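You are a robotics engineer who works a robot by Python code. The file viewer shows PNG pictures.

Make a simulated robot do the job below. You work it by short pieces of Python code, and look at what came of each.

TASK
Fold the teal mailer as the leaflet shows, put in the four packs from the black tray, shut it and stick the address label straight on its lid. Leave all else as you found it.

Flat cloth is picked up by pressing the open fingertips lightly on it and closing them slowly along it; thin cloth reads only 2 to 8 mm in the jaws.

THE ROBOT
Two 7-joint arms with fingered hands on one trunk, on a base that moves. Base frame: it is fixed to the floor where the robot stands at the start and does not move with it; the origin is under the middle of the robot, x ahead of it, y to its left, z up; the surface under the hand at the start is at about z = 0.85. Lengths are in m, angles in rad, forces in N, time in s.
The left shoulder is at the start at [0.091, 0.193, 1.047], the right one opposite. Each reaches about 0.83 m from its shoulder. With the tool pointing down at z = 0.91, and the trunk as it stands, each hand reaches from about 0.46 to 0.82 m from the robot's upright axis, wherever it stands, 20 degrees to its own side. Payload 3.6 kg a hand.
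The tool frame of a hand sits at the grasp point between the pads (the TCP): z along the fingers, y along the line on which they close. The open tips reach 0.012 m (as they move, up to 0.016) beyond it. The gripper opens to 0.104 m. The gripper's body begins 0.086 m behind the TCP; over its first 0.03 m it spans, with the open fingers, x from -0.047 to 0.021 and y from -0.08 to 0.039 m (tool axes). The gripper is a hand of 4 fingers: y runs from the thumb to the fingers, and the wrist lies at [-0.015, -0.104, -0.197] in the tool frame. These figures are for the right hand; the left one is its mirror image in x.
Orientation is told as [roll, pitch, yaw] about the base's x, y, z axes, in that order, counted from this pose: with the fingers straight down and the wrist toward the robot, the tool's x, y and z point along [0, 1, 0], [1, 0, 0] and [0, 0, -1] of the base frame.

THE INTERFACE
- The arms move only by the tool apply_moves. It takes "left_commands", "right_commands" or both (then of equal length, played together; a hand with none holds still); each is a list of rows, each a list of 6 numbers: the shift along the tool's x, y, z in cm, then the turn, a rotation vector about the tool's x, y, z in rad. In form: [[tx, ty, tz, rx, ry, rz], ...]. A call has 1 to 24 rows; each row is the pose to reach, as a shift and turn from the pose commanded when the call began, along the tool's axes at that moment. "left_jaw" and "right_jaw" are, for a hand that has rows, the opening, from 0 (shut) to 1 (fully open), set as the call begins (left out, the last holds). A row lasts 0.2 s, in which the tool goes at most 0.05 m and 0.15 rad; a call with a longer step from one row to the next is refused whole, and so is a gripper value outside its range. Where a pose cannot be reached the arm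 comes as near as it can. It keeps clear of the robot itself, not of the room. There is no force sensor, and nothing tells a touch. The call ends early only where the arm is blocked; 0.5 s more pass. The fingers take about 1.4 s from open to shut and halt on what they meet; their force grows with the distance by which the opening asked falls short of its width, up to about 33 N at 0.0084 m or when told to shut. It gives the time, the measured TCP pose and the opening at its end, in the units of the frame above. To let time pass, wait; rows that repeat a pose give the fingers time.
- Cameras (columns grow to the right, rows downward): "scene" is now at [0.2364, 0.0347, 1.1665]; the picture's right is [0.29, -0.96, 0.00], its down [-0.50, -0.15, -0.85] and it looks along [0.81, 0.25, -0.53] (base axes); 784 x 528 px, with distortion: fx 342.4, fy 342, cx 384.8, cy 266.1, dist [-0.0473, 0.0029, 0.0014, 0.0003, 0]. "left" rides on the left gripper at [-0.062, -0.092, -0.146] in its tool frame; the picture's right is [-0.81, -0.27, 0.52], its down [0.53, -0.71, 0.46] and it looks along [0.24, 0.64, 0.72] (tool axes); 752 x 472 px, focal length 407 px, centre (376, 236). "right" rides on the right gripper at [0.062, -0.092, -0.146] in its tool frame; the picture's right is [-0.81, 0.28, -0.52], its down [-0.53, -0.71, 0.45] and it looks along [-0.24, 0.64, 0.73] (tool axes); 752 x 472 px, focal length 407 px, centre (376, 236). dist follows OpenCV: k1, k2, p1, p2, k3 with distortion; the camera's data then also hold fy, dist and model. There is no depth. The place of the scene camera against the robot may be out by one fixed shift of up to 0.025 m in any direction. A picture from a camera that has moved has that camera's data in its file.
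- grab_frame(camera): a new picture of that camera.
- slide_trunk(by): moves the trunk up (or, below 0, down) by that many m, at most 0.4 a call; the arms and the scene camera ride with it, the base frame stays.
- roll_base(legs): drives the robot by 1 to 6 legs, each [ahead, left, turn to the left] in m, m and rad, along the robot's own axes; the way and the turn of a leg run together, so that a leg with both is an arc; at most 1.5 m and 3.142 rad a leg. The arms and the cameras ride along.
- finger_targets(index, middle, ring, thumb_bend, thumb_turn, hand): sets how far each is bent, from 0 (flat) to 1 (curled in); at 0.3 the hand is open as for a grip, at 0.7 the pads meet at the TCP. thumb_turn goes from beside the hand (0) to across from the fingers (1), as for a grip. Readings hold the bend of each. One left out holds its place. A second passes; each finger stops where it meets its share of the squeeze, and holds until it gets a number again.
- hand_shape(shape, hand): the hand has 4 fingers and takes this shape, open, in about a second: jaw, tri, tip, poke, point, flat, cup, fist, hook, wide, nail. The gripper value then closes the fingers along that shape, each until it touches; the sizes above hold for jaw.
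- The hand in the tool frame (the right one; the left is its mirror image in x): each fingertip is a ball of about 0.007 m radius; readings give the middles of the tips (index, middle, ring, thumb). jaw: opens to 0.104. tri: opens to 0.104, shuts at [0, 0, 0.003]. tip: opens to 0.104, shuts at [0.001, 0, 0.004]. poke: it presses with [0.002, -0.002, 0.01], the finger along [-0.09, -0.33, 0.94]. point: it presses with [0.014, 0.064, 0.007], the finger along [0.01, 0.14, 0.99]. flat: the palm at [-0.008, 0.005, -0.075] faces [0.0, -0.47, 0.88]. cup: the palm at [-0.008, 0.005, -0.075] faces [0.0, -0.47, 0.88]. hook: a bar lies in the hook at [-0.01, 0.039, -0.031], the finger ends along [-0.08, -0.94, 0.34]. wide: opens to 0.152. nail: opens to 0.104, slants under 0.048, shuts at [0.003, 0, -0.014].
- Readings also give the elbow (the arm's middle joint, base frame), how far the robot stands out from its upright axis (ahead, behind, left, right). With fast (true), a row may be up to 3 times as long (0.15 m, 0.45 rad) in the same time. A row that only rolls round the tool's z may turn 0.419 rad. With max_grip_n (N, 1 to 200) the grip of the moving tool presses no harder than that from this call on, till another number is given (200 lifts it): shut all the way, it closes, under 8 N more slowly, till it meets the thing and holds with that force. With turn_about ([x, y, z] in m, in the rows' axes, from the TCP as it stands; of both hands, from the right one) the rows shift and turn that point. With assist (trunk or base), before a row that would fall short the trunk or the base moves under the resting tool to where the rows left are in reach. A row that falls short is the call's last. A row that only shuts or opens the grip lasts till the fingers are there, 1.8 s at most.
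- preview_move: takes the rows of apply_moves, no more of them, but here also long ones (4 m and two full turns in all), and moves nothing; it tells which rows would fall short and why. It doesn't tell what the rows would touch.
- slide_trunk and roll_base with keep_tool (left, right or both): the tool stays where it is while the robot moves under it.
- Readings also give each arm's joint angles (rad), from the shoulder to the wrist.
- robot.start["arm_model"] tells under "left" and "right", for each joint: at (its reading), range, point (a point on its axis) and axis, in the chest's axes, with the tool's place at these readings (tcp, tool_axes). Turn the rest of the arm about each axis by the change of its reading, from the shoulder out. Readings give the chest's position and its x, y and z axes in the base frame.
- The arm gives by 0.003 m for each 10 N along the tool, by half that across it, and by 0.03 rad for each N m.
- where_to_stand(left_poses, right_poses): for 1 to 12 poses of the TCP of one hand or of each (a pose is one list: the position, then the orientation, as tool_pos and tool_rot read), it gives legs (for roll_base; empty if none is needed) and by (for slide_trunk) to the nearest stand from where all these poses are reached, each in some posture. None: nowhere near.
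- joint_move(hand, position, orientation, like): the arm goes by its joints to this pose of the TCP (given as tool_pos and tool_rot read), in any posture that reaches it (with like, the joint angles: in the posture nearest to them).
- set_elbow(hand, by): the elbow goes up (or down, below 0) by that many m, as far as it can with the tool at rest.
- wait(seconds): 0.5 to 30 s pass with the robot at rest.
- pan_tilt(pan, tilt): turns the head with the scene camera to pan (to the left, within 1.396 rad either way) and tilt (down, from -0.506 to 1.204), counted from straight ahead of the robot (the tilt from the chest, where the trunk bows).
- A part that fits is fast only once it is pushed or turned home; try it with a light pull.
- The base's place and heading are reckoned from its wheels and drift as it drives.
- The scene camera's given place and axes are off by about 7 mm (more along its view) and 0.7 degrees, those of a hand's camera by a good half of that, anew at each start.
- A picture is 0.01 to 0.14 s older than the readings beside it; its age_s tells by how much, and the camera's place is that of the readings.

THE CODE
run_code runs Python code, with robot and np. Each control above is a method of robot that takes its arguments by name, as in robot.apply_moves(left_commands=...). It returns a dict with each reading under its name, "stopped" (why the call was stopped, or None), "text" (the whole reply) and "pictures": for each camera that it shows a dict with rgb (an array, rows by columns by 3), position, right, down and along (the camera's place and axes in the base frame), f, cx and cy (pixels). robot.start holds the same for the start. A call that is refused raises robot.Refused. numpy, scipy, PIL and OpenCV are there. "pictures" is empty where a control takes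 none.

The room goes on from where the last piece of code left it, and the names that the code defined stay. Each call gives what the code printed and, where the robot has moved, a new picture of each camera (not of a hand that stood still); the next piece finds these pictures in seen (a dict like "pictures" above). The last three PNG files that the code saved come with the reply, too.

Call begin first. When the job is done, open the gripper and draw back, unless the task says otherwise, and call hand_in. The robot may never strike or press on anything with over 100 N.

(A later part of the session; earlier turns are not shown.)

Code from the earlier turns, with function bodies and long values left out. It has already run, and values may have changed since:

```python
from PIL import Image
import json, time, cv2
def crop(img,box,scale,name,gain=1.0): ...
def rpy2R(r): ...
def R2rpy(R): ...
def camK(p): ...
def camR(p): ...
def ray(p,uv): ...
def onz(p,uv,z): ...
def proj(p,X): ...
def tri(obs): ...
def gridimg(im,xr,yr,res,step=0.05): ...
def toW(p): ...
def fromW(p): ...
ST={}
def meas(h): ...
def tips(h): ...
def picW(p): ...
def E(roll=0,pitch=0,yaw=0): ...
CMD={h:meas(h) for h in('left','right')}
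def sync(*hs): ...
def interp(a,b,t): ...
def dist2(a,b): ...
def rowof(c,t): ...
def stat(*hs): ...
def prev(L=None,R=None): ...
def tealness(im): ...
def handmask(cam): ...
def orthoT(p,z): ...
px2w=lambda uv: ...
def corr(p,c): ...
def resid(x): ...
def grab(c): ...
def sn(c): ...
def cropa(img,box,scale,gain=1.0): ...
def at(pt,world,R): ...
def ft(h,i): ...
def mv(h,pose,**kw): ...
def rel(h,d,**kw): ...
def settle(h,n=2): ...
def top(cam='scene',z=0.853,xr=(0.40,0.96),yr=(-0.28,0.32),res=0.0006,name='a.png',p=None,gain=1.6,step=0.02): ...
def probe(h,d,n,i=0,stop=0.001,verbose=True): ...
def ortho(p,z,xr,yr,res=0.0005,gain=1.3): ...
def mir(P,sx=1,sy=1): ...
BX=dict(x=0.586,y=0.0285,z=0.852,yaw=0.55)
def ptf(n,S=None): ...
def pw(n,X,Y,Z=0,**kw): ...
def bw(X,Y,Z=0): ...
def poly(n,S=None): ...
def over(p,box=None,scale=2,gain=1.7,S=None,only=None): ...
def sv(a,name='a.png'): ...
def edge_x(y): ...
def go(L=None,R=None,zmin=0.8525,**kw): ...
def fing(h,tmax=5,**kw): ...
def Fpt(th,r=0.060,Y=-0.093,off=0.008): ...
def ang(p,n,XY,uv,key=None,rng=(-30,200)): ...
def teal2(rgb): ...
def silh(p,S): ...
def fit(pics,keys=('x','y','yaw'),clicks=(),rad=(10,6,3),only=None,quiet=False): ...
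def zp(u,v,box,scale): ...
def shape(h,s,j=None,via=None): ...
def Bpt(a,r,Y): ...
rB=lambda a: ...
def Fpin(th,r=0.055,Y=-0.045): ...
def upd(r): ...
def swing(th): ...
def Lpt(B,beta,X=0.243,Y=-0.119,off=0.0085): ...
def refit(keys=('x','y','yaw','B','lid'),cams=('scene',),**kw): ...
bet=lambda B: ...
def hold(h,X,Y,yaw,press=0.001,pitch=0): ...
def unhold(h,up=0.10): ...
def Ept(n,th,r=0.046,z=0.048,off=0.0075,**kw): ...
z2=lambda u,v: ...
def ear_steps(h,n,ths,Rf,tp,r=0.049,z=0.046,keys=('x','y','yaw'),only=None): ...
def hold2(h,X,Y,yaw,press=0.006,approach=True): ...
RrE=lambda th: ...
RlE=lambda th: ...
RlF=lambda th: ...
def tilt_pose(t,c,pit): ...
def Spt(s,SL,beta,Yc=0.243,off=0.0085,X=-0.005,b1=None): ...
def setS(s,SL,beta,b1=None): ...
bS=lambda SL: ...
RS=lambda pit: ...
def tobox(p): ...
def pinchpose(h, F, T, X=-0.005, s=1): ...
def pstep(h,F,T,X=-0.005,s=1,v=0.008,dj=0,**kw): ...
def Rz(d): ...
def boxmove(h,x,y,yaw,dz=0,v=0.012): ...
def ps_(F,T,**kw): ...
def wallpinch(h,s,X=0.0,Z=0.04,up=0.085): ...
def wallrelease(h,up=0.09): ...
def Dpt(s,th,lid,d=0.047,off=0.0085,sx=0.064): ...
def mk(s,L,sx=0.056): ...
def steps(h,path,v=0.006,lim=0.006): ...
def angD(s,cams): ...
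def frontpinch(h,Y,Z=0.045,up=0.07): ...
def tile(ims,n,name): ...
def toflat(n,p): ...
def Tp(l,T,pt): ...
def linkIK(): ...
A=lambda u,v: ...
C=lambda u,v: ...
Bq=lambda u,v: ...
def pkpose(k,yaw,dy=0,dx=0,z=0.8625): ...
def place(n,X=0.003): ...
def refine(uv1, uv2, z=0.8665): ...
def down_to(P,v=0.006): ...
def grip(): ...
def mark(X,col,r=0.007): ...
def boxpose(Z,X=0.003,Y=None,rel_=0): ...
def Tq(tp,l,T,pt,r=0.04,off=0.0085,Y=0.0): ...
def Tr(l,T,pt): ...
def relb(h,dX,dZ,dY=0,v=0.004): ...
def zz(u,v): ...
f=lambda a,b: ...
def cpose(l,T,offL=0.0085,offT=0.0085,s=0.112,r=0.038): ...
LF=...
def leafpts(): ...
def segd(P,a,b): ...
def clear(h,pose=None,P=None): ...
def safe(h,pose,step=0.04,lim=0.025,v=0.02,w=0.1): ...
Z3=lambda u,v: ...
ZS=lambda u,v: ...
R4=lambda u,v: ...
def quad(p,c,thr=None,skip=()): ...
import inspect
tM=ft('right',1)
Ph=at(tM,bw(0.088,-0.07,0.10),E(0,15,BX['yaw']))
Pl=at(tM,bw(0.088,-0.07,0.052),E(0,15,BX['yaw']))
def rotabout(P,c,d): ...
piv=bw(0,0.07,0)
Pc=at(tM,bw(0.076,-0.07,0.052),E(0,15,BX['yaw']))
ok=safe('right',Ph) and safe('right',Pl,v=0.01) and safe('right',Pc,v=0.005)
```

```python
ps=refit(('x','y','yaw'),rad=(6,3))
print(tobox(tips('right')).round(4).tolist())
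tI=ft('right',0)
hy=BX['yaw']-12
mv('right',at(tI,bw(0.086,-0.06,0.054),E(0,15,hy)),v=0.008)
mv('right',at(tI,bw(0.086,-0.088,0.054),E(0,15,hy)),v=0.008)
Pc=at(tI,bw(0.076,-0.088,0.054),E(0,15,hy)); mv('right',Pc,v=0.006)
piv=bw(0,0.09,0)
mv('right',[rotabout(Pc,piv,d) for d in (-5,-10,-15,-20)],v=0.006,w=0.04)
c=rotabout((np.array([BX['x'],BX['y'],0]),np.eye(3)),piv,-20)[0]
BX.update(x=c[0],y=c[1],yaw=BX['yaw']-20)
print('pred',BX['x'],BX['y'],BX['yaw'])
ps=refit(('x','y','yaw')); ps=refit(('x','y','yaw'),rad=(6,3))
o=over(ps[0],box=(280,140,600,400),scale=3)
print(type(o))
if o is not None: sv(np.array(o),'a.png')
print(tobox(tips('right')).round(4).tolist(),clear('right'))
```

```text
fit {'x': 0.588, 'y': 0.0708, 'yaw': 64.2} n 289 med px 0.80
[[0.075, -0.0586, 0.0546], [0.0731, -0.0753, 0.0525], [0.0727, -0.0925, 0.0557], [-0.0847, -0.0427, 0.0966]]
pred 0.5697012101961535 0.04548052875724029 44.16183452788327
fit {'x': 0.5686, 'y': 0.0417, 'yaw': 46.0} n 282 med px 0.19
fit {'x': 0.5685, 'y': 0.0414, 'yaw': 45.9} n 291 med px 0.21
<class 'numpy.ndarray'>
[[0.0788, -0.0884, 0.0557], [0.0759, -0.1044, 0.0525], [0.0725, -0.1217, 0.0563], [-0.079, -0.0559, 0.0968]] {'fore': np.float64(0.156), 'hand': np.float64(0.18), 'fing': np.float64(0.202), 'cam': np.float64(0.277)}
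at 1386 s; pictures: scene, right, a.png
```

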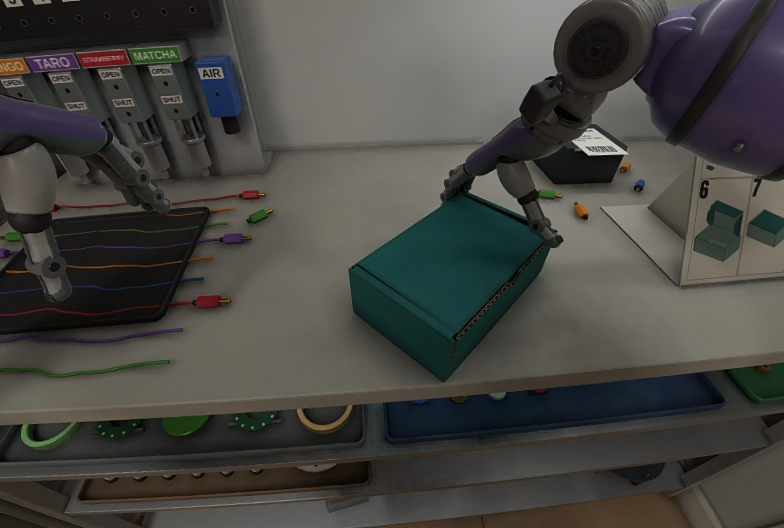

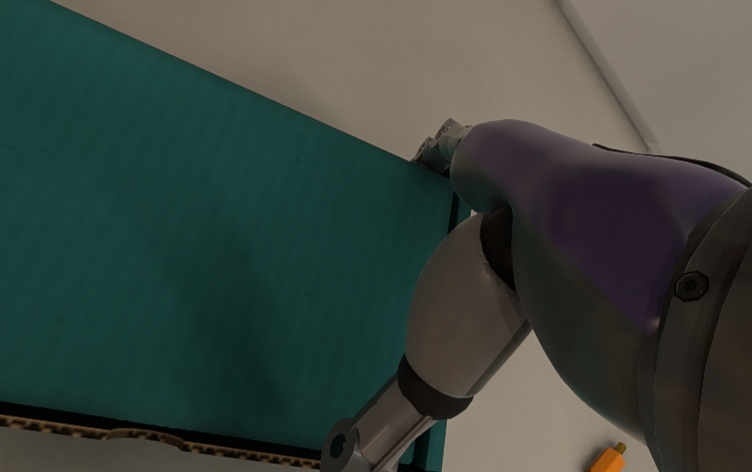

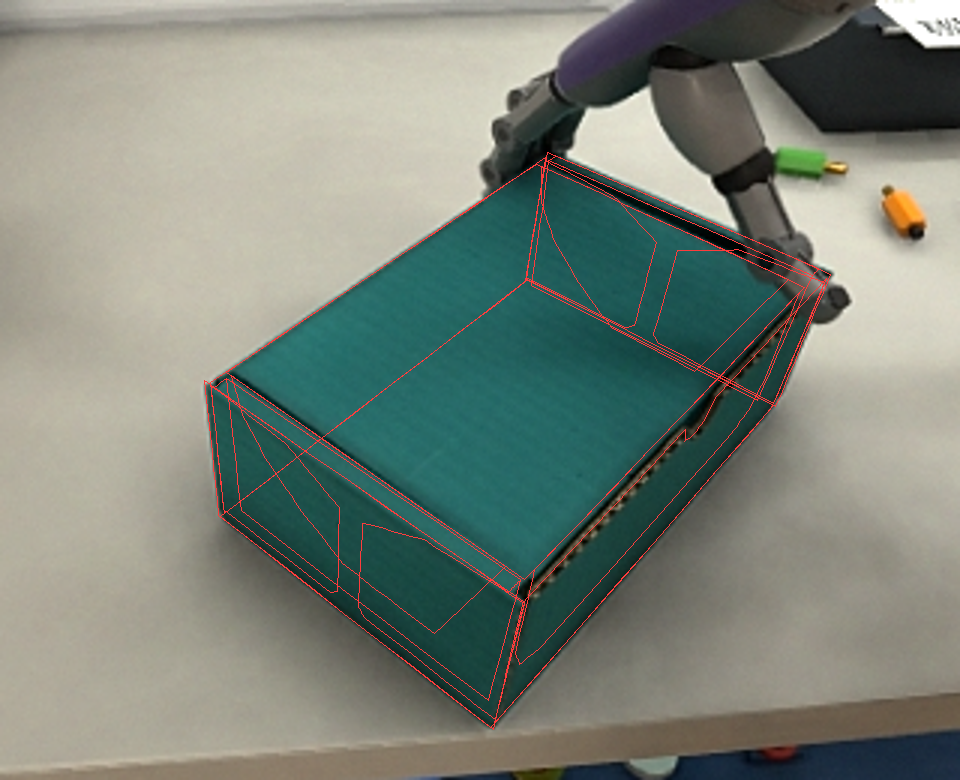

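```python
mv('right',at(tI,bw(0.088,-0.088,0.056),CMD['right'][1]),v=0.008)
rel('right',(0,0,0.075),v=0.015)
print(ST.keys())
print(ST.get('base_pos'),ST.get('base_pose'))
r=upd(robot.roll_base(legs=[[-0.10,0,0]])); sync('left','right'); stat()
print(r['text'][:1500])
```

```text
dict_keys(['stopped', 'time_s', 'left_tool_pos', 'left_tool_rot', 'left_finger_gap', 'left_shape', 'left_bend', 'left_fingertips', 'left_joint angles', 'left_elbow', 'right_tool_pos', 'right_tool_rot', 'right_finger_gap', 'right_shape', 'right_bend', 'right_fingertips', 'right_joint angles', 'right_elbow', 'trunk travel left (down, up)', 'robot x, y, heading', 'stands out', 'chest position', 'chest axes', 'head pan, tilt', "left joints allow a turn about the tool's z of", "right joints allow a turn about the tool's z of", 'taken', 'stopped in row 1 (right hand)', 'right hand out of reach, approached as far as the arm can', 'left hand out of reach, approached as far as the arm can'])
None None
left pos [0.3978 0.3578 1.0001] rpy [  0.1   0.1 -10. ] err mm [0. 0. 0.] deg 0.0 gap 0.0971 bend [0.31, 0.3, 0.3, 0.34, 0.97] q [2.145, 1.264, -1.047, 2.246, 1.414, -1.518, 0.791]
right pos [ 0.5251 -0.0043  0.9904] rpy [ 0.3 14.7 32.1] err mm [0. 0. 0.] deg 0.0 gap 0.1514 bend [0.14, 0.16, 0.13, 0.0, 1.0] q [2.391, 0.635, -1.464, 1.445, 1.623, -1.449, 0.271]
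time_s: 1391.6
left_tool_pos: [0.5403, 0.5933, 1.0001]
left_tool_rot: [0.002, 0.002, -0.442]
left_finger_gap: 0.0971
left_shape: jaw
left_bend: [0.31, 0.3, 0.3, 0.34, 0.97]
left_fingertips: [[-0.0051, 0.0566, 0.0027], [0.011, 0.0588, 0.0042], [0.0269, 0.0601, 0.0007], [-0.0008, -0.0588, 0.0011]]
left_joint angles: [2.145, 1.264, -1.047, 2.246, 1.414, -1.518, 0.791]
left_elbow: [0.3586, 0.8992, 1.0802]
right_tool_pos: [0.5671, 0.2104, 0.9904]
right_tool_rot: [0.005, 0.256, 0.292]
right_finger_gap: 0.1514
right_shape: wide
right_bend: [0.14, 0.16, 0.13, 0.0, 1.0]
right_fingertips: [[0.0057, 0.0825, -0.0156], [-0.0111, 0.0837, -0.0134], [-0.0281, 0.0841, -0.0168], [-0.0001, -0.0836, -0.0148]]
right_joint angles: [2.391, 0.635, -1.464, 1.445, 1.623, -1.449, 0.271]
right_elbow: [0.2754, 0.0546, 1.1287]
trunk travel left (down, up): [-0.298, 0.238]
robot x, y, heading: [0.0347, 0.4918, -0.27]
stands out: [0.69, 0.285, 0.553, 0.424]
chest position: [0.1013, 0.4712, 1.0805]
chest axes: [[0.7956, -0.2216, -0.5638], [0.2683, 0.9633, 0.0], [0.5432, -0.1513, 0.8259]]
head pan, tilt: [0.0, 0.75]
at 1392 s; pictures: scene, right, left
```

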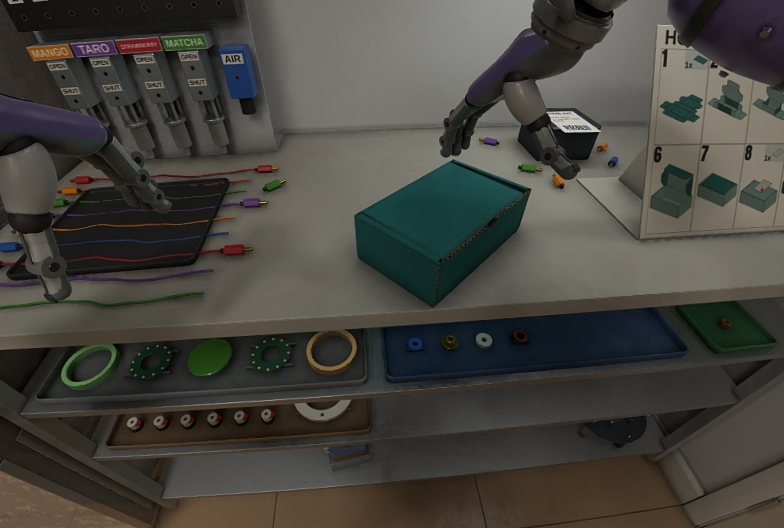

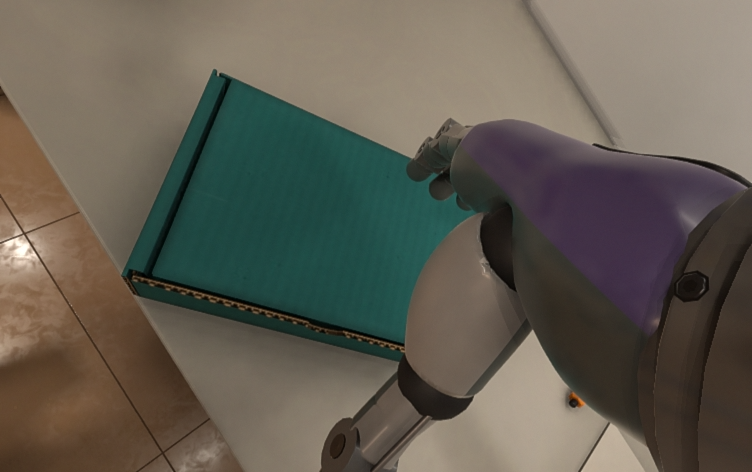

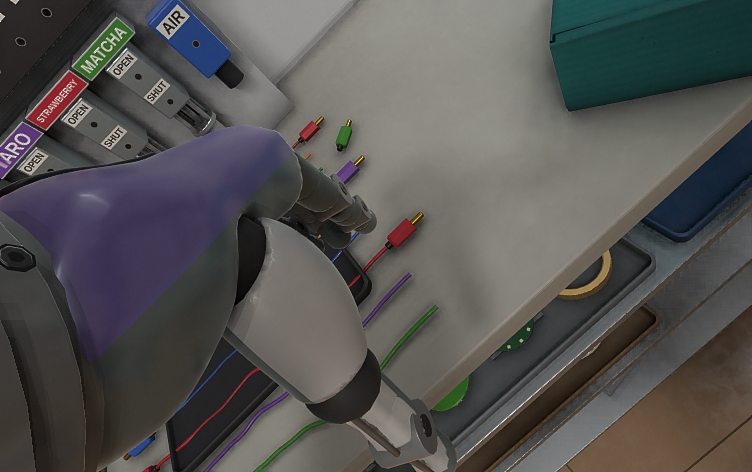

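```python
shape('right','point')
sync('right')
ps=refit(('x','y','yaw'),cams=('scene','right'))
tI=ft('right',0)
hy=BX['yaw']-3
Ph=at(tI,bw(-0.095,0.088,0.125),E(0,-10,hy))
Pl=at(tI,bw(-0.095,0.088,0.04),E(0,-10,hy))
Pc=at(tI,bw(-0.078,0.088,0.04),E(0,-10,hy))
piv=bw(0,-0.09,0)
prev(R=[Ph,Pl,Pc]+[rotabout(Pc,piv,d) for d in (-12,-24,-36)])
print(tobox(Pc[0]+np.array(ST['right_fingertips'])@Pc[1].T).round(3))
```

```text
right point [0.29, 1.0, 1.0, 0.99, 0.87] [[0.0144, 0.0621, -0.0006], [-0.0093, -0.0066, -0.0575], [-0.0247, -0.0096, -0.0629], [0.0178, 0.0309, -0.0269]]
fit {'x': 0.5679, 'y': 0.0412, 'yaw': 45.7} n 522 med px 0.46
every row is in reach
right fingertips at the last pose, as now bent (base frame): [[0.607, 0.349, 0.892], [0.526, 0.337, 0.936], [0.521, 0.323, 0.941], [0.573, 0.359, 0.913]]
[[-0.078  0.088  0.04 ]
 [-0.157  0.068  0.084]
 [-0.161  0.053  0.089]
 [-0.113  0.093  0.06 ]]
at 1399 s; pictures: scene, right
```

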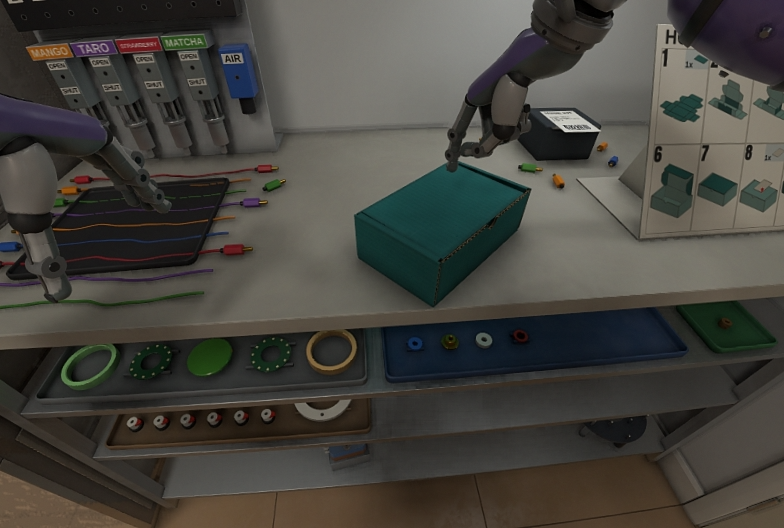

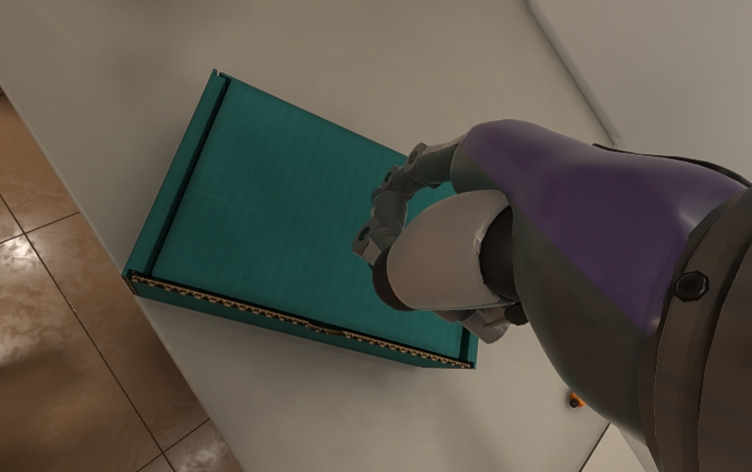

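```python
ok=safe('right',Ph) and safe('right',Pl,v=0.015) and safe('right',Pc,v=0.006)
print(ok, tobox(tips('right')).round(4).tolist())
if ok:
    mv('right',[rotabout(Pc,piv,d) for d in (-5,-10,-15,-20,-25)],v=0.006,w=0.04)
    stat('right')
    c=rotabout((np.array([BX['x'],BX['y'],0]),np.eye(3)),piv,-25)[0]
    BX.update(x=c[0],y=c[1],yaw=BX['yaw']-25)
    print('pred',BX['x'],BX['y'],BX['yaw'])
    ps=refit(('x','y','yaw'),cams=('scene','right')); ps=refit(('x','y','yaw'),cams=('scene','right'),rad=(6,3))
    sv(over(ps[0],box=(280,100,600,360),scale=3),'a.png')
    print(tobox(tips('right')).round(4).tolist())
```

```text
right {'fore': np.float64(0.323), 'hand': np.float64(0.28), 'fing': np.float64(0.276), 'cam': np.float64(0.409)} elbow [ 0.153 -0.353  1.077] [ 2.19  1.23 -1.32  2.28  1.48 -1.    0.38]
right {'fore': np.float64(0.283), 'hand': np.float64(0.25), 'fing': np.float64(0.255), 'cam': np.float64(0.372)} elbow [ 0.144 -0.361  1.057] [ 2.1   1.26 -1.51  2.32  1.23 -0.8   0.44]
right {'fore': np.float64(0.278), 'hand': np.float64(0.252), 'fing': np.float64(0.258), 'cam': np.float64(0.37)} elbow [ 0.163 -0.348  1.057] [ 2.09  1.2  -1.51  2.28  1.21 -0.82  0.46]
True [[-0.0772, 0.086, 0.0403], [-0.1569, 0.0669, 0.0848], [-0.1616, 0.0517, 0.0896], [-0.1133, 0.0918, 0.0613]]
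right pos [0.4432 0.0845 0.8805] rpy [  0.1 -10.1  17.7] err mm [ 0.5 -0.6 -0.1] deg 0.1 gap 0.0961 bend [0.29, 1.0, 1.0, 0.99, 0.87] q [2.065, 0.731, -1.484, 2.26, 0.74, -1.353, 1.278]
pred 0.6005213554616081 0.06255440025859037 20.699321377966434
fit {'x': 0.603, 'y': 0.0675, 'yaw': 25.4} n 355 med px 0.55
fit {'x': 0.6038, 'y': 0.0676, 'yaw': 24.8} n 345 med px 0.57
[[-0.077, 0.0894, 0.0391], [-0.1563, 0.0754, 0.0839], [-0.1621, 0.0606, 0.0887], [-0.111, 0.0971, 0.0604]]
at 1415 s; pictures: scene, right, a.png
```

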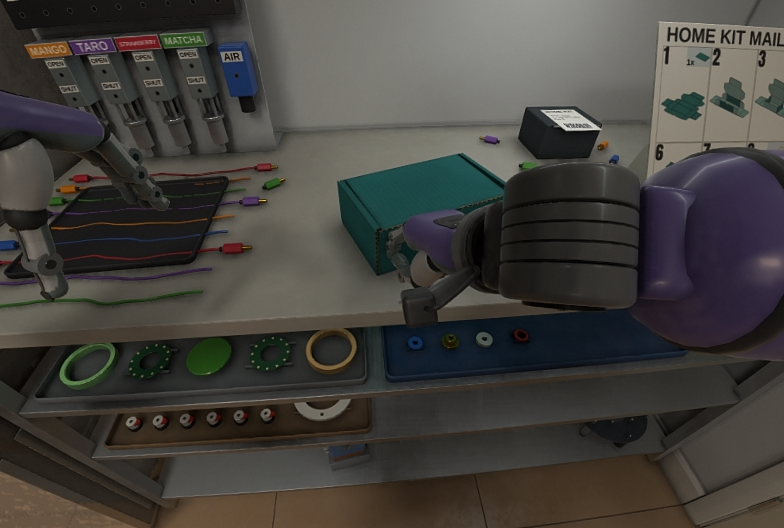

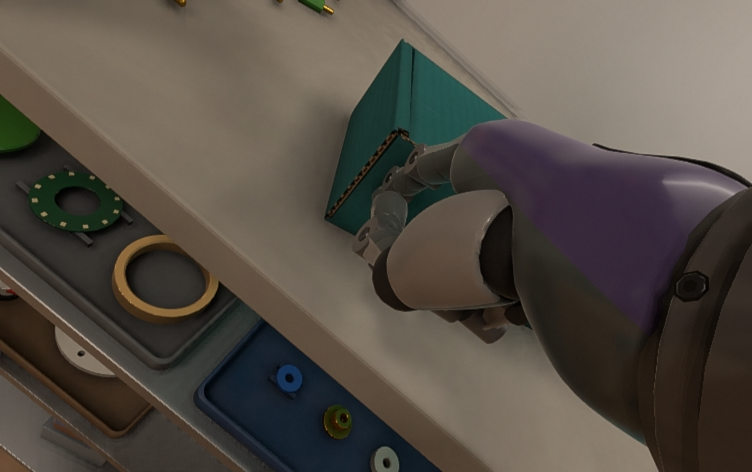

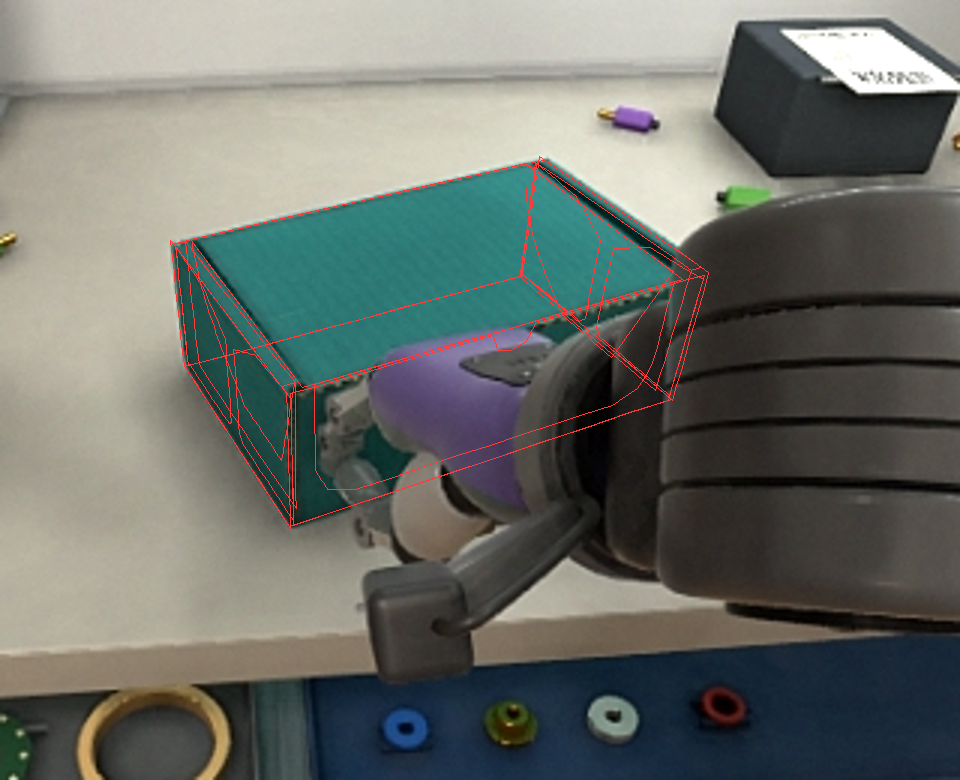

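```python
Pc=CMD['right']; piv=bw(0,-0.12,0)
path=[rotabout(Pc,piv,d) for d in (-5,-10,-15)]
# keep the hand's own yaw a bit higher for the wrist's sake
mv('right',path,v=0.006,w=0.04)
stat('right')
c=rotabout((np.array([BX['x'],BX['y'],0]),np.eye(3)),piv,-15)[0]
BX.update(x=c[0],y=c[1],yaw=BX['yaw']-15)
relb('right',-0.012,0)
rel('right',(0,0,0.10),v=0.02)
safe('right',(np.array([0.42,-0.12,1.02]),E(0,-10,15)))
ps=refit(('x','y','yaw'),cams=('scene',)); ps=refit(('x','y','yaw'),cams=('scene',),rad=(6,3))
sv(over(ps[0],box=(280,100,600,360),scale=3),'a.png')
```

```text
right pos [0.482  0.1348 0.8811] rpy [ -0.2 -10.    2.6] err mm [-0.6 -0.6  0.5] deg 0.2 gap 0.0961 bend [0.29, 1.0, 1.0, 0.99, 0.87] q [2.093, 0.428, -1.497, 2.007, 0.698, -1.585, 1.491]
[-0.13    0.0828  0.0618] lag [-1.  -0.6  0.2]
right {'fore': np.float64(0.353), 'hand': np.float64(0.244), 'fing': np.float64(0.217), 'cam': np.float64(0.403)} elbow [ 0.115 -0.366  1.079] [ 2.13  1.35 -1.04  2.24  1.38 -1.3   0.66]
fit {'x': 0.6334, 'y': 0.0762, 'yaw': 11.5} n 337 med px 0.52
fit {'x': 0.6334, 'y': 0.0761, 'yaw': 11.5} n 337 med px 0.50
at 1431 s; pictures: scene, right, a.png
```

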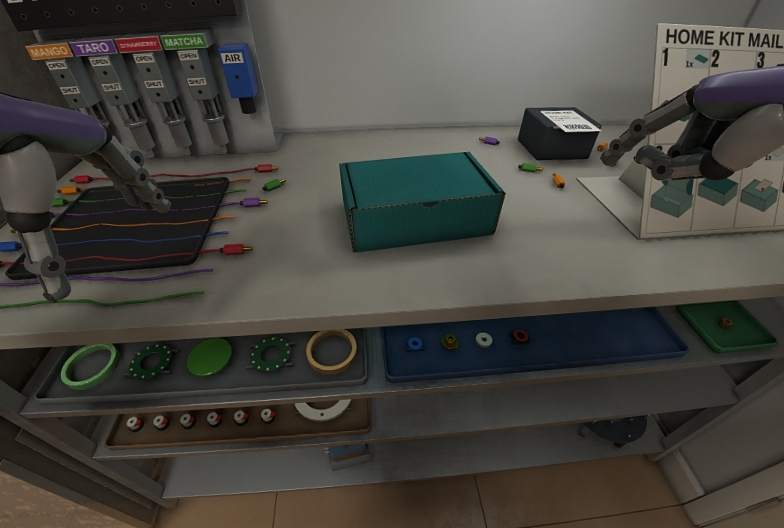

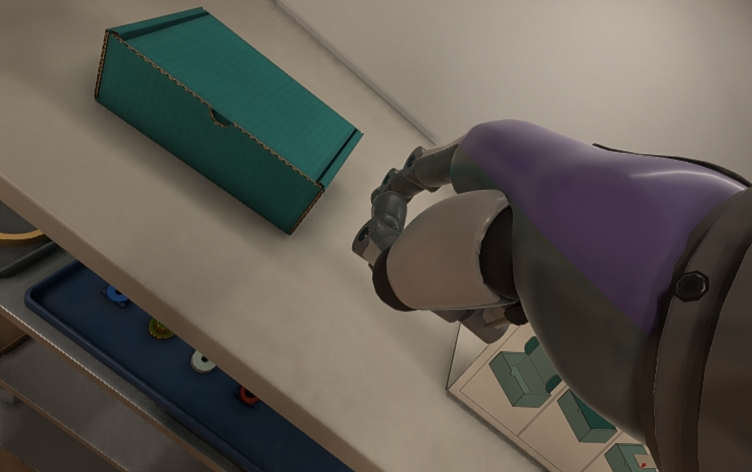

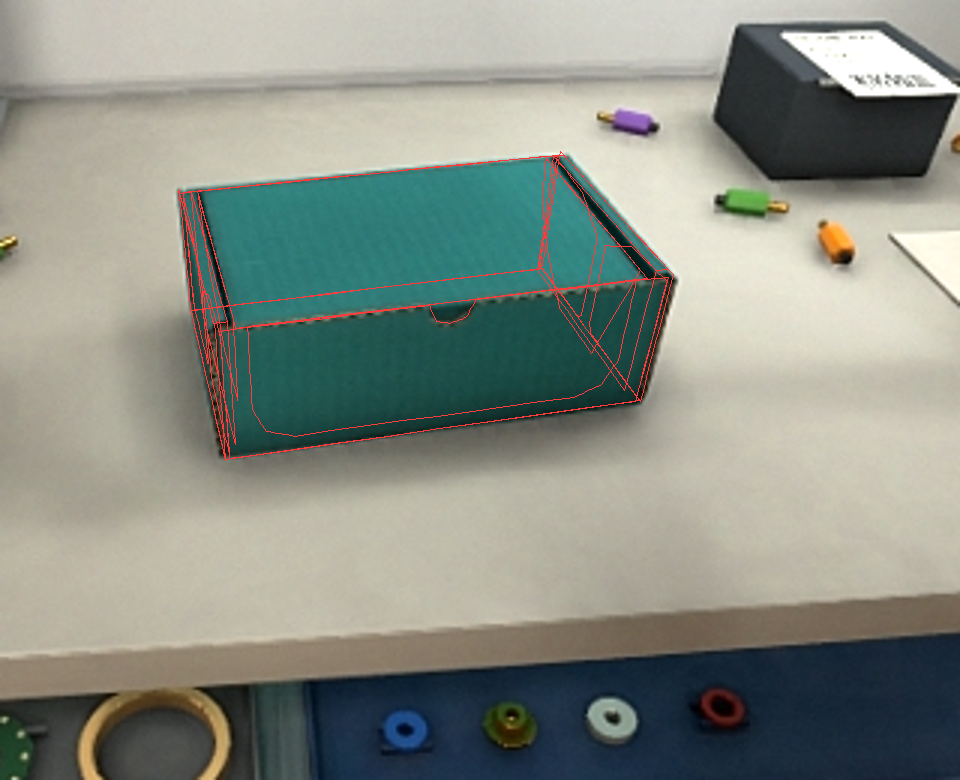

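```python
print(toW([ST['robot x, y, heading'][0],ST['robot x, y, heading'][1],0]))
r=upd(robot.roll_base(legs=[[0,-0.23,0]])); sync('left','right'); print(r['stopped'])
print(toW([ST['robot x, y, heading'][0],ST['robot x, y, heading'][1],0]),ST['robot x, y, heading'])
safe('right',(np.array([0.33,-0.50,0.95]),E(0,-20,15)))
upd(robot.pan_tilt(pan=-0.35,tilt=0.35))
ps=grab('scene'); pr=grab('right')
sv(cropa(ps['rgb'],(200,100,700,450),3.5,1.3),'a.png')
```

```text
[-0.0632  0.1261  0.    ]
None
[-0.0661 -0.1026  0.    ] [-0.029, 0.2722, -0.276]
right {'fore': np.float64(0.414), 'hand': np.float64(0.281), 'fing': np.float64(0.24), 'cam': np.float64(0.428)} elbow [-0.113 -0.577  1.086] [ 2.08  2.11 -1.41  2.28  1.79 -0.61 -0.16]
at 1442 s; pictures: scene, right, left, a.png
```

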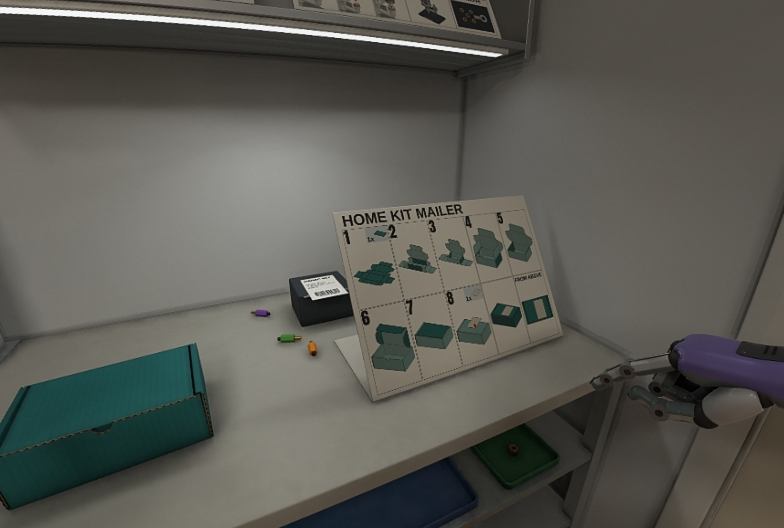

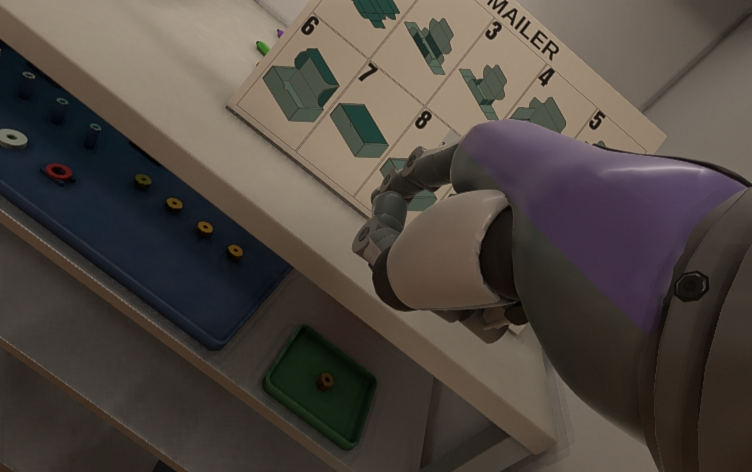

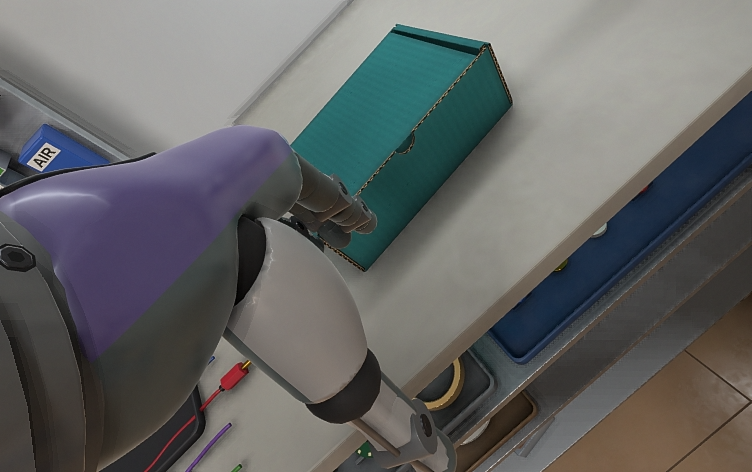

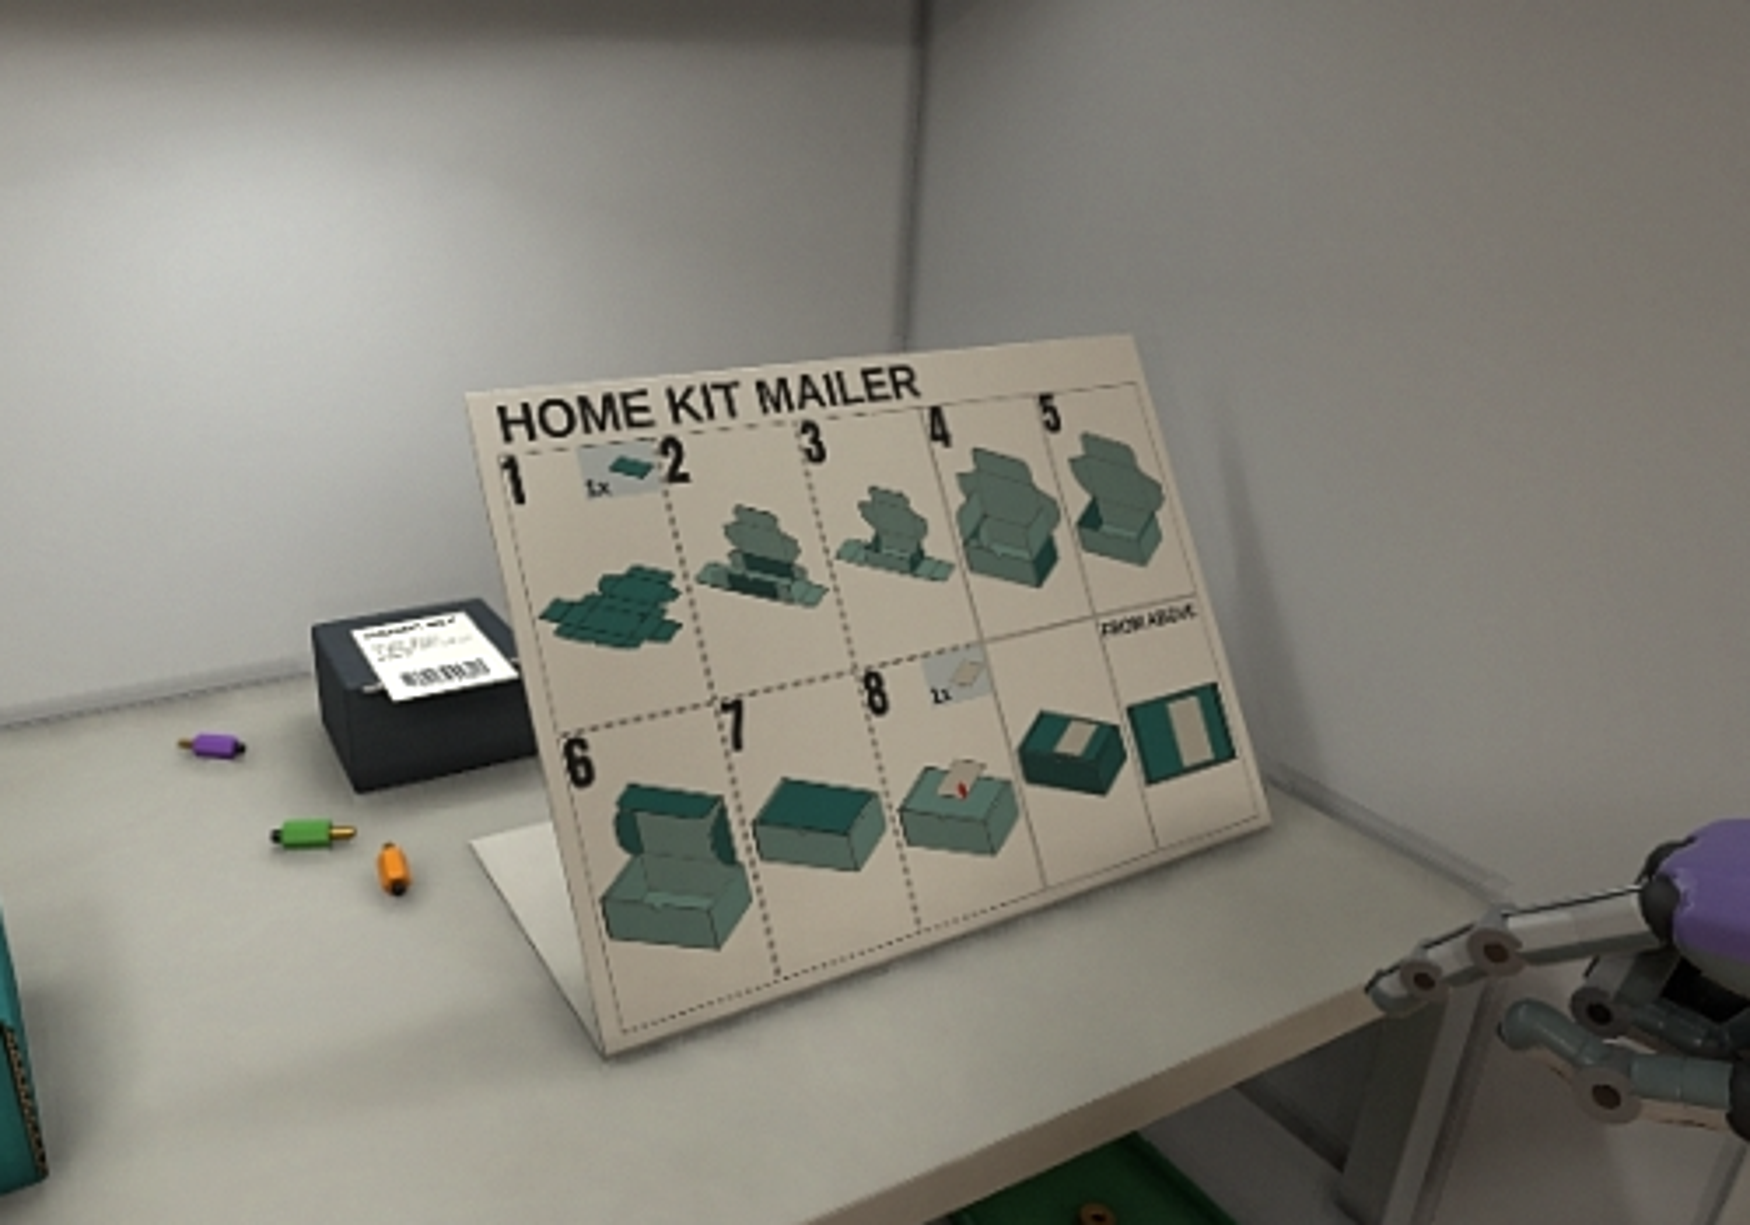

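```python
def campose(h,pose,ref):
    """picture dict ref (taken at the present measured pose) moved to another tool pose"""
    p0,R0_=meas(h); p,R=pose; M=R@R0_.T; q=dict(ref)
    q['position']=p+M@(np.array(ref['position'])-p0)
    for k in('right','down','along'): q[k]=M@np.array(ref[k])
    return q
# leaflet plane points
print(LF)
bl=onz(ps,[[200+607/3.5,100+1053/3.5]],0.851); br=onz(ps,[[200+1270/3.5,100+826/3.5]],0.851)
print(bl,br,np.linalg.norm(br-bl))
wall=onz(ps,[[200+1270/3.5,100+768/3.5],[200+1490/3.5,100+895/3.5]],0.851); print('side wall',wall)
u=(br-bl)/np.linalg.norm(br-bl); nb=np.array([-u[1],u[0],0]); nb*=np.sign(nb[0]); sl=nb*0.51+np.array([0,0,0.86])
nrm=np.cross(u,sl)
d=ray(ps,[[200+1183/3.5,100+733/3.5]])[0]; PN=ps['position']+d*((bl-ps['position'])@nrm)/(d@nrm); print('panel',PN)
for pose in [(np.array([0.46,-0.64,0.93]),E(0,-25,-5)),(np.array([0.48,-0.62,0.94]),E(0,-20,-15)),(np.array([0.50,-0.66,0.94]),E(0,-20,0)),(np.array([0.50,-0.65,0.93]),E(0,-15,-5))]:
    q=campose('right',pose,pr); print(proj(q,PN).round(0),np.linalg.norm(q['position']-PN).round(3),clear('right',pose))
```

```text
{'a': array([ 0.5763, -0.2674,  0.85  ]), 'dirn': array([ 0.0819, -0.9966,  0.    ]), 'up': array([0.153, 0.013, 0.26 ])}
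[ 0.5785 -0.2754  0.851 ] [ 0.6106 -0.6957  0.851 ] 0.4214658502843737
side wall [[ 0.6627 -0.7515  0.851 ]
 [ 0.513  -0.75    0.851 ]]
panel [ 0.6402 -0.647   0.9071]
[[356. 190.]] 0.356 {'fore': np.float64(0.31), 'hand': np.float64(0.177), 'fing': np.float64(0.129), 'cam': np.float64(0.299)}
[[351. 188.]] 0.339 {'fore': np.float64(0.29), 'hand': np.float64(0.161), 'fing': np.float64(0.117), 'cam': np.float64(0.27)}
[[350. 201.]] 0.32 {'fore': np.float64(0.28), 'hand': np.float64(0.145), 'fing': np.float64(0.1), 'cam': np.float64(0.276)}
[[364. 178.]] 0.311 {'fore': np.float64(0.269), 'hand': np.float64(0.137), 'fing': np.float64(0.095), 'cam': np.float64(0.261)}
at 1442 s; pictures: none, as the robot has not moved
```

```python
best=None
for yaw in (-10,-15,-20,-25,-30):
  for pit in (-10,-15,-20,-25):
    pose=(np.array([0.50,-0.58,0.94]),E(0,pit,yaw)); q=campose('right',pose,pr)
    print(yaw,pit,proj(q,PN).round(0),np.linalg.norm(q['position']-PN).round(3),min(clear('right',pose).values()))
```

```text
-10 -10 [[426. 208.]] 0.334 0.096
-10 -15 [[416. 220.]] 0.337 0.096
-10 -20 [[406. 233.]] 0.341 0.096
-10 -25 [[396. 245.]] 0.343 0.096
-15 -10 [[413. 197.]] 0.332 0.096
-15 -15 [[403. 210.]] 0.336 0.096
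-15 -20 [[393. 222.]] 0.339 0.096
-15 -25 [[384. 235.]] 0.342 0.096
-20 -10 [[401. 187.]] 0.331 0.097
-20 -15 [[390. 199.]] 0.335 0.097
-20 -20 [[380. 212.]] 0.338 0.097
-20 -25 [[371. 225.]] 0.341 0.097
-25 -10 [[387. 177.]] 0.328 0.098
-25 -15 [[377. 190.]] 0.332 0.098
-25 -20 [[367. 203.]] 0.336 0.098
-25 -25 [[357. 216.]] 0.339 0.098
-30 -10 [[373. 167.]] 0.326 0.098
-30 -15 [[363. 181.]] 0.33 0.098
-30 -20 [[353. 194.]] 0.333 0.098
-30 -25 [[344. 207.]] 0.336 0.098
at 1442 s; pictures: none, as the robot has not moved
```

```python
shape('right','jaw',1.0); sync('right')
pose=(np.array([0.48,-0.585,0.95]),E(0,-15,-30))
prev(R=pose)
ok=safe('right',pose)
pr=grab('right'); print(proj(pr,PN))
c=proj(pr,PN)[0]
sv(cropa(pr['rgb'],(int(c[0])-170,int(c[1])-130,int(c[0])+90,int(c[1])+90),6,1.6),'a.png')
```

```text
right jaw [0.31, 0.3, 0.3, 0.33, 0.97] [[0.0064, 0.0585, 0.0015], [-0.0103, 0.0586, 0.004], [-0.0283, 0.0603, -0.0004], [0.0004, -0.0591, 0.0022]]
every row is in reach
right fingertips at the last pose, as now bent (base frame): [[0.413, -0.373, 0.962], [0.402, -0.386, 0.96], [0.39, -0.398, 0.964], [0.329, -0.296, 0.932]]
right {'fore': np.float64(0.276), 'hand': np.float64(0.16), 'fing': np.float64(0.121), 'cam': np.float64(0.246)} elbow [ 0.064 -0.607  1.071] [ 1.93  1.52 -1.18  1.92  0.87 -1.17  1.02]
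[[346.3149 171.8302]]
at 1451 s; pictures: scene, right, a.png
```

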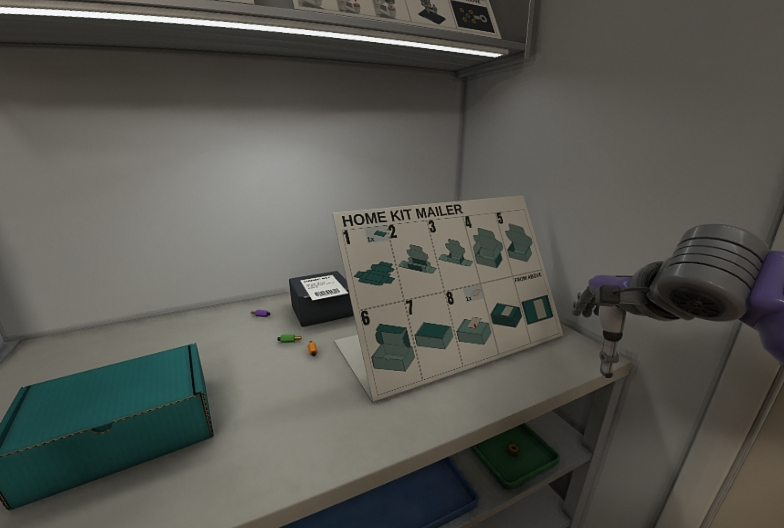

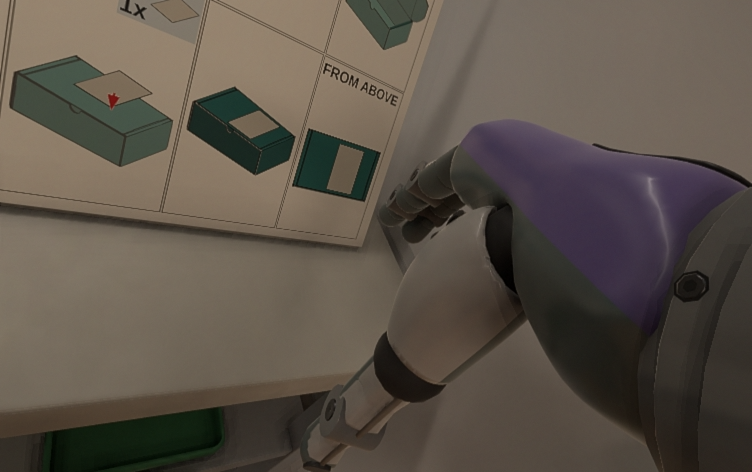

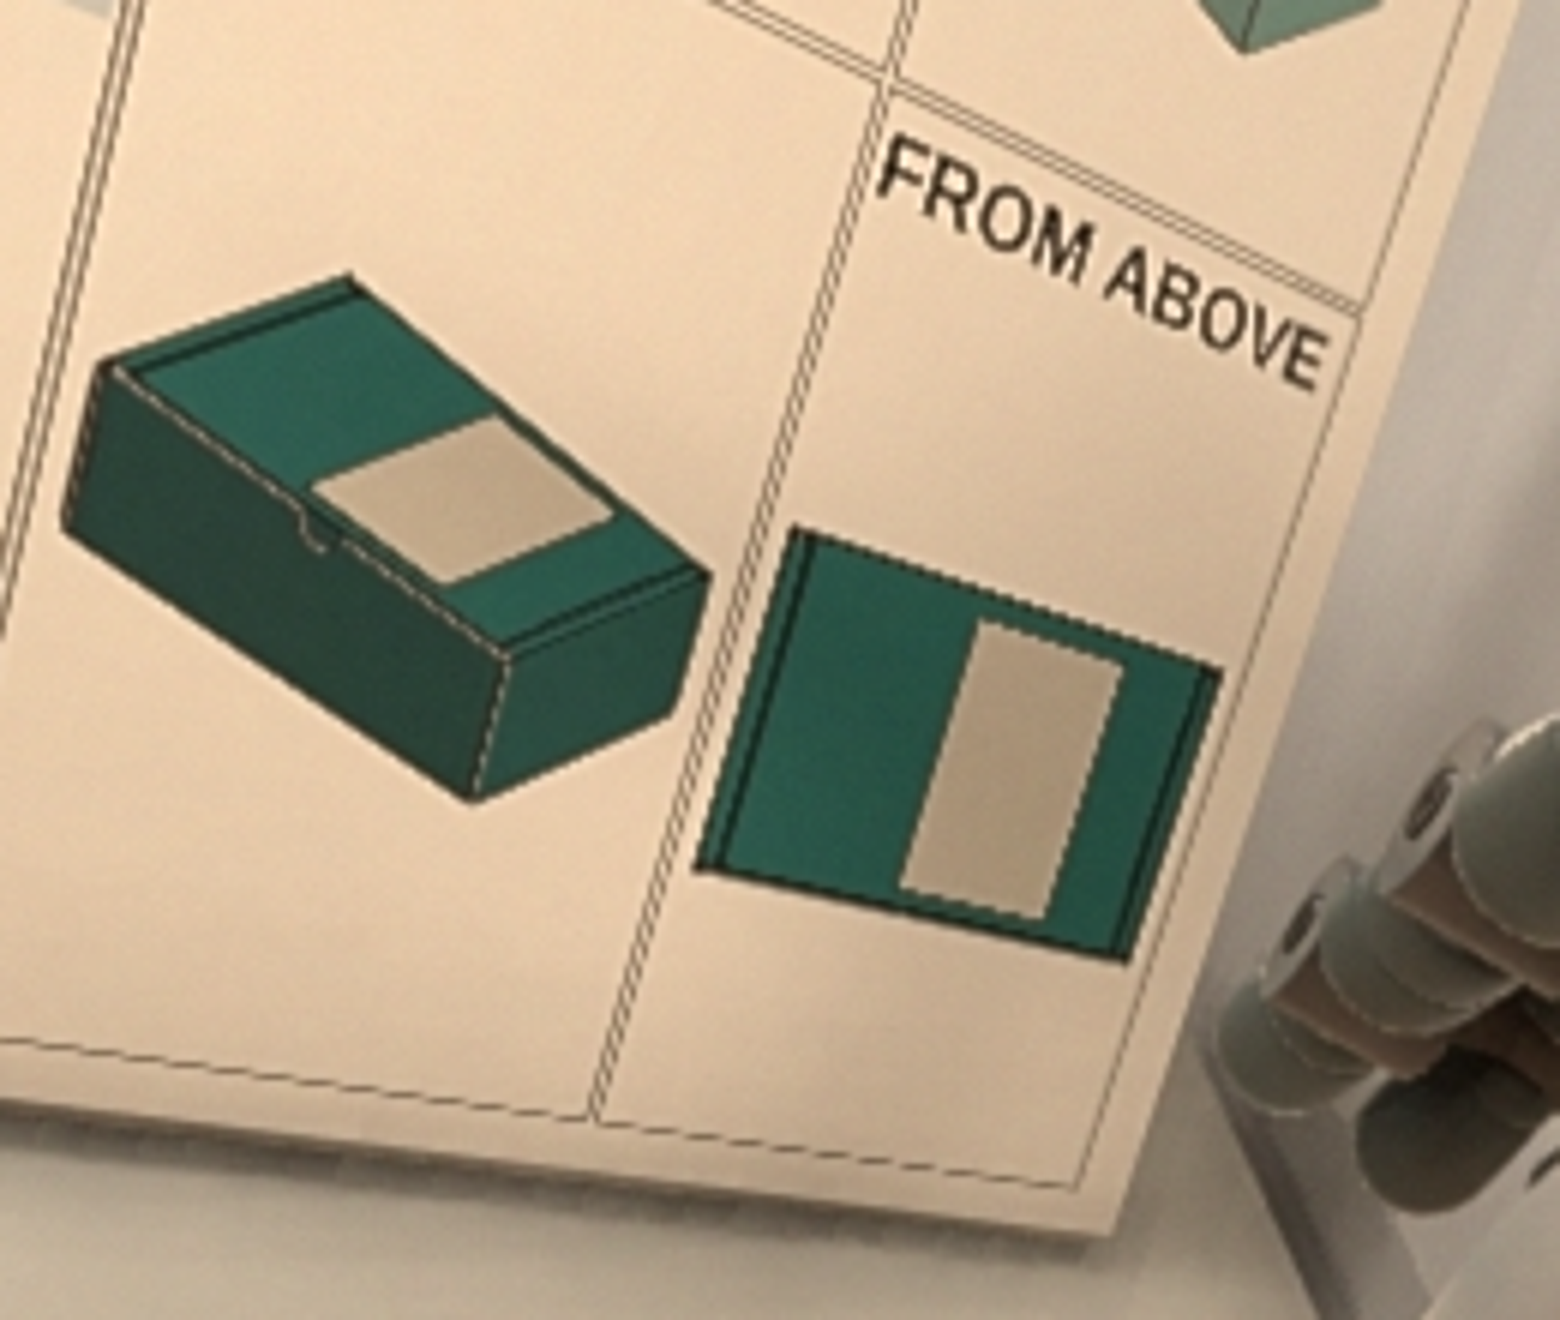

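```python
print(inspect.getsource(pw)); 
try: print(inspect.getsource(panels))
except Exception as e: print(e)
bxp=np.float32([[792,525],[1224,670],[1130,967],[693,870]])
lbp=np.float32([[980,617],[1125,664],[1043,921],[899,887]])
H=cv2.getPerspectiveTransform(bxp,np.float32([[0.069,0.11],[0.069,-0.11],[-0.069,-0.11],[-0.069,0.11]]))
o=cv2.perspectiveTransform(lbp[None],H)[0]; print(o.round(4),o.mean(0))
im=np.array(Image.open('a.png'))
H2=cv2.getPerspectiveTransform(bxp,np.float32([[50,50],[50+880,50],[930,50+552],[50,602]]))
sv(cv2.warpPerspective(im,H2,(980,652)),'b.png')
```

```text
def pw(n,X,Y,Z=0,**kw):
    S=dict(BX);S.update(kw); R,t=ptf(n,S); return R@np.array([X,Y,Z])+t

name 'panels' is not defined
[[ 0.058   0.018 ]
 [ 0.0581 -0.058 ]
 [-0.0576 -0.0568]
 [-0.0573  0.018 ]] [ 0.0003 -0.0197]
at 1451 s; pictures: b.png
```

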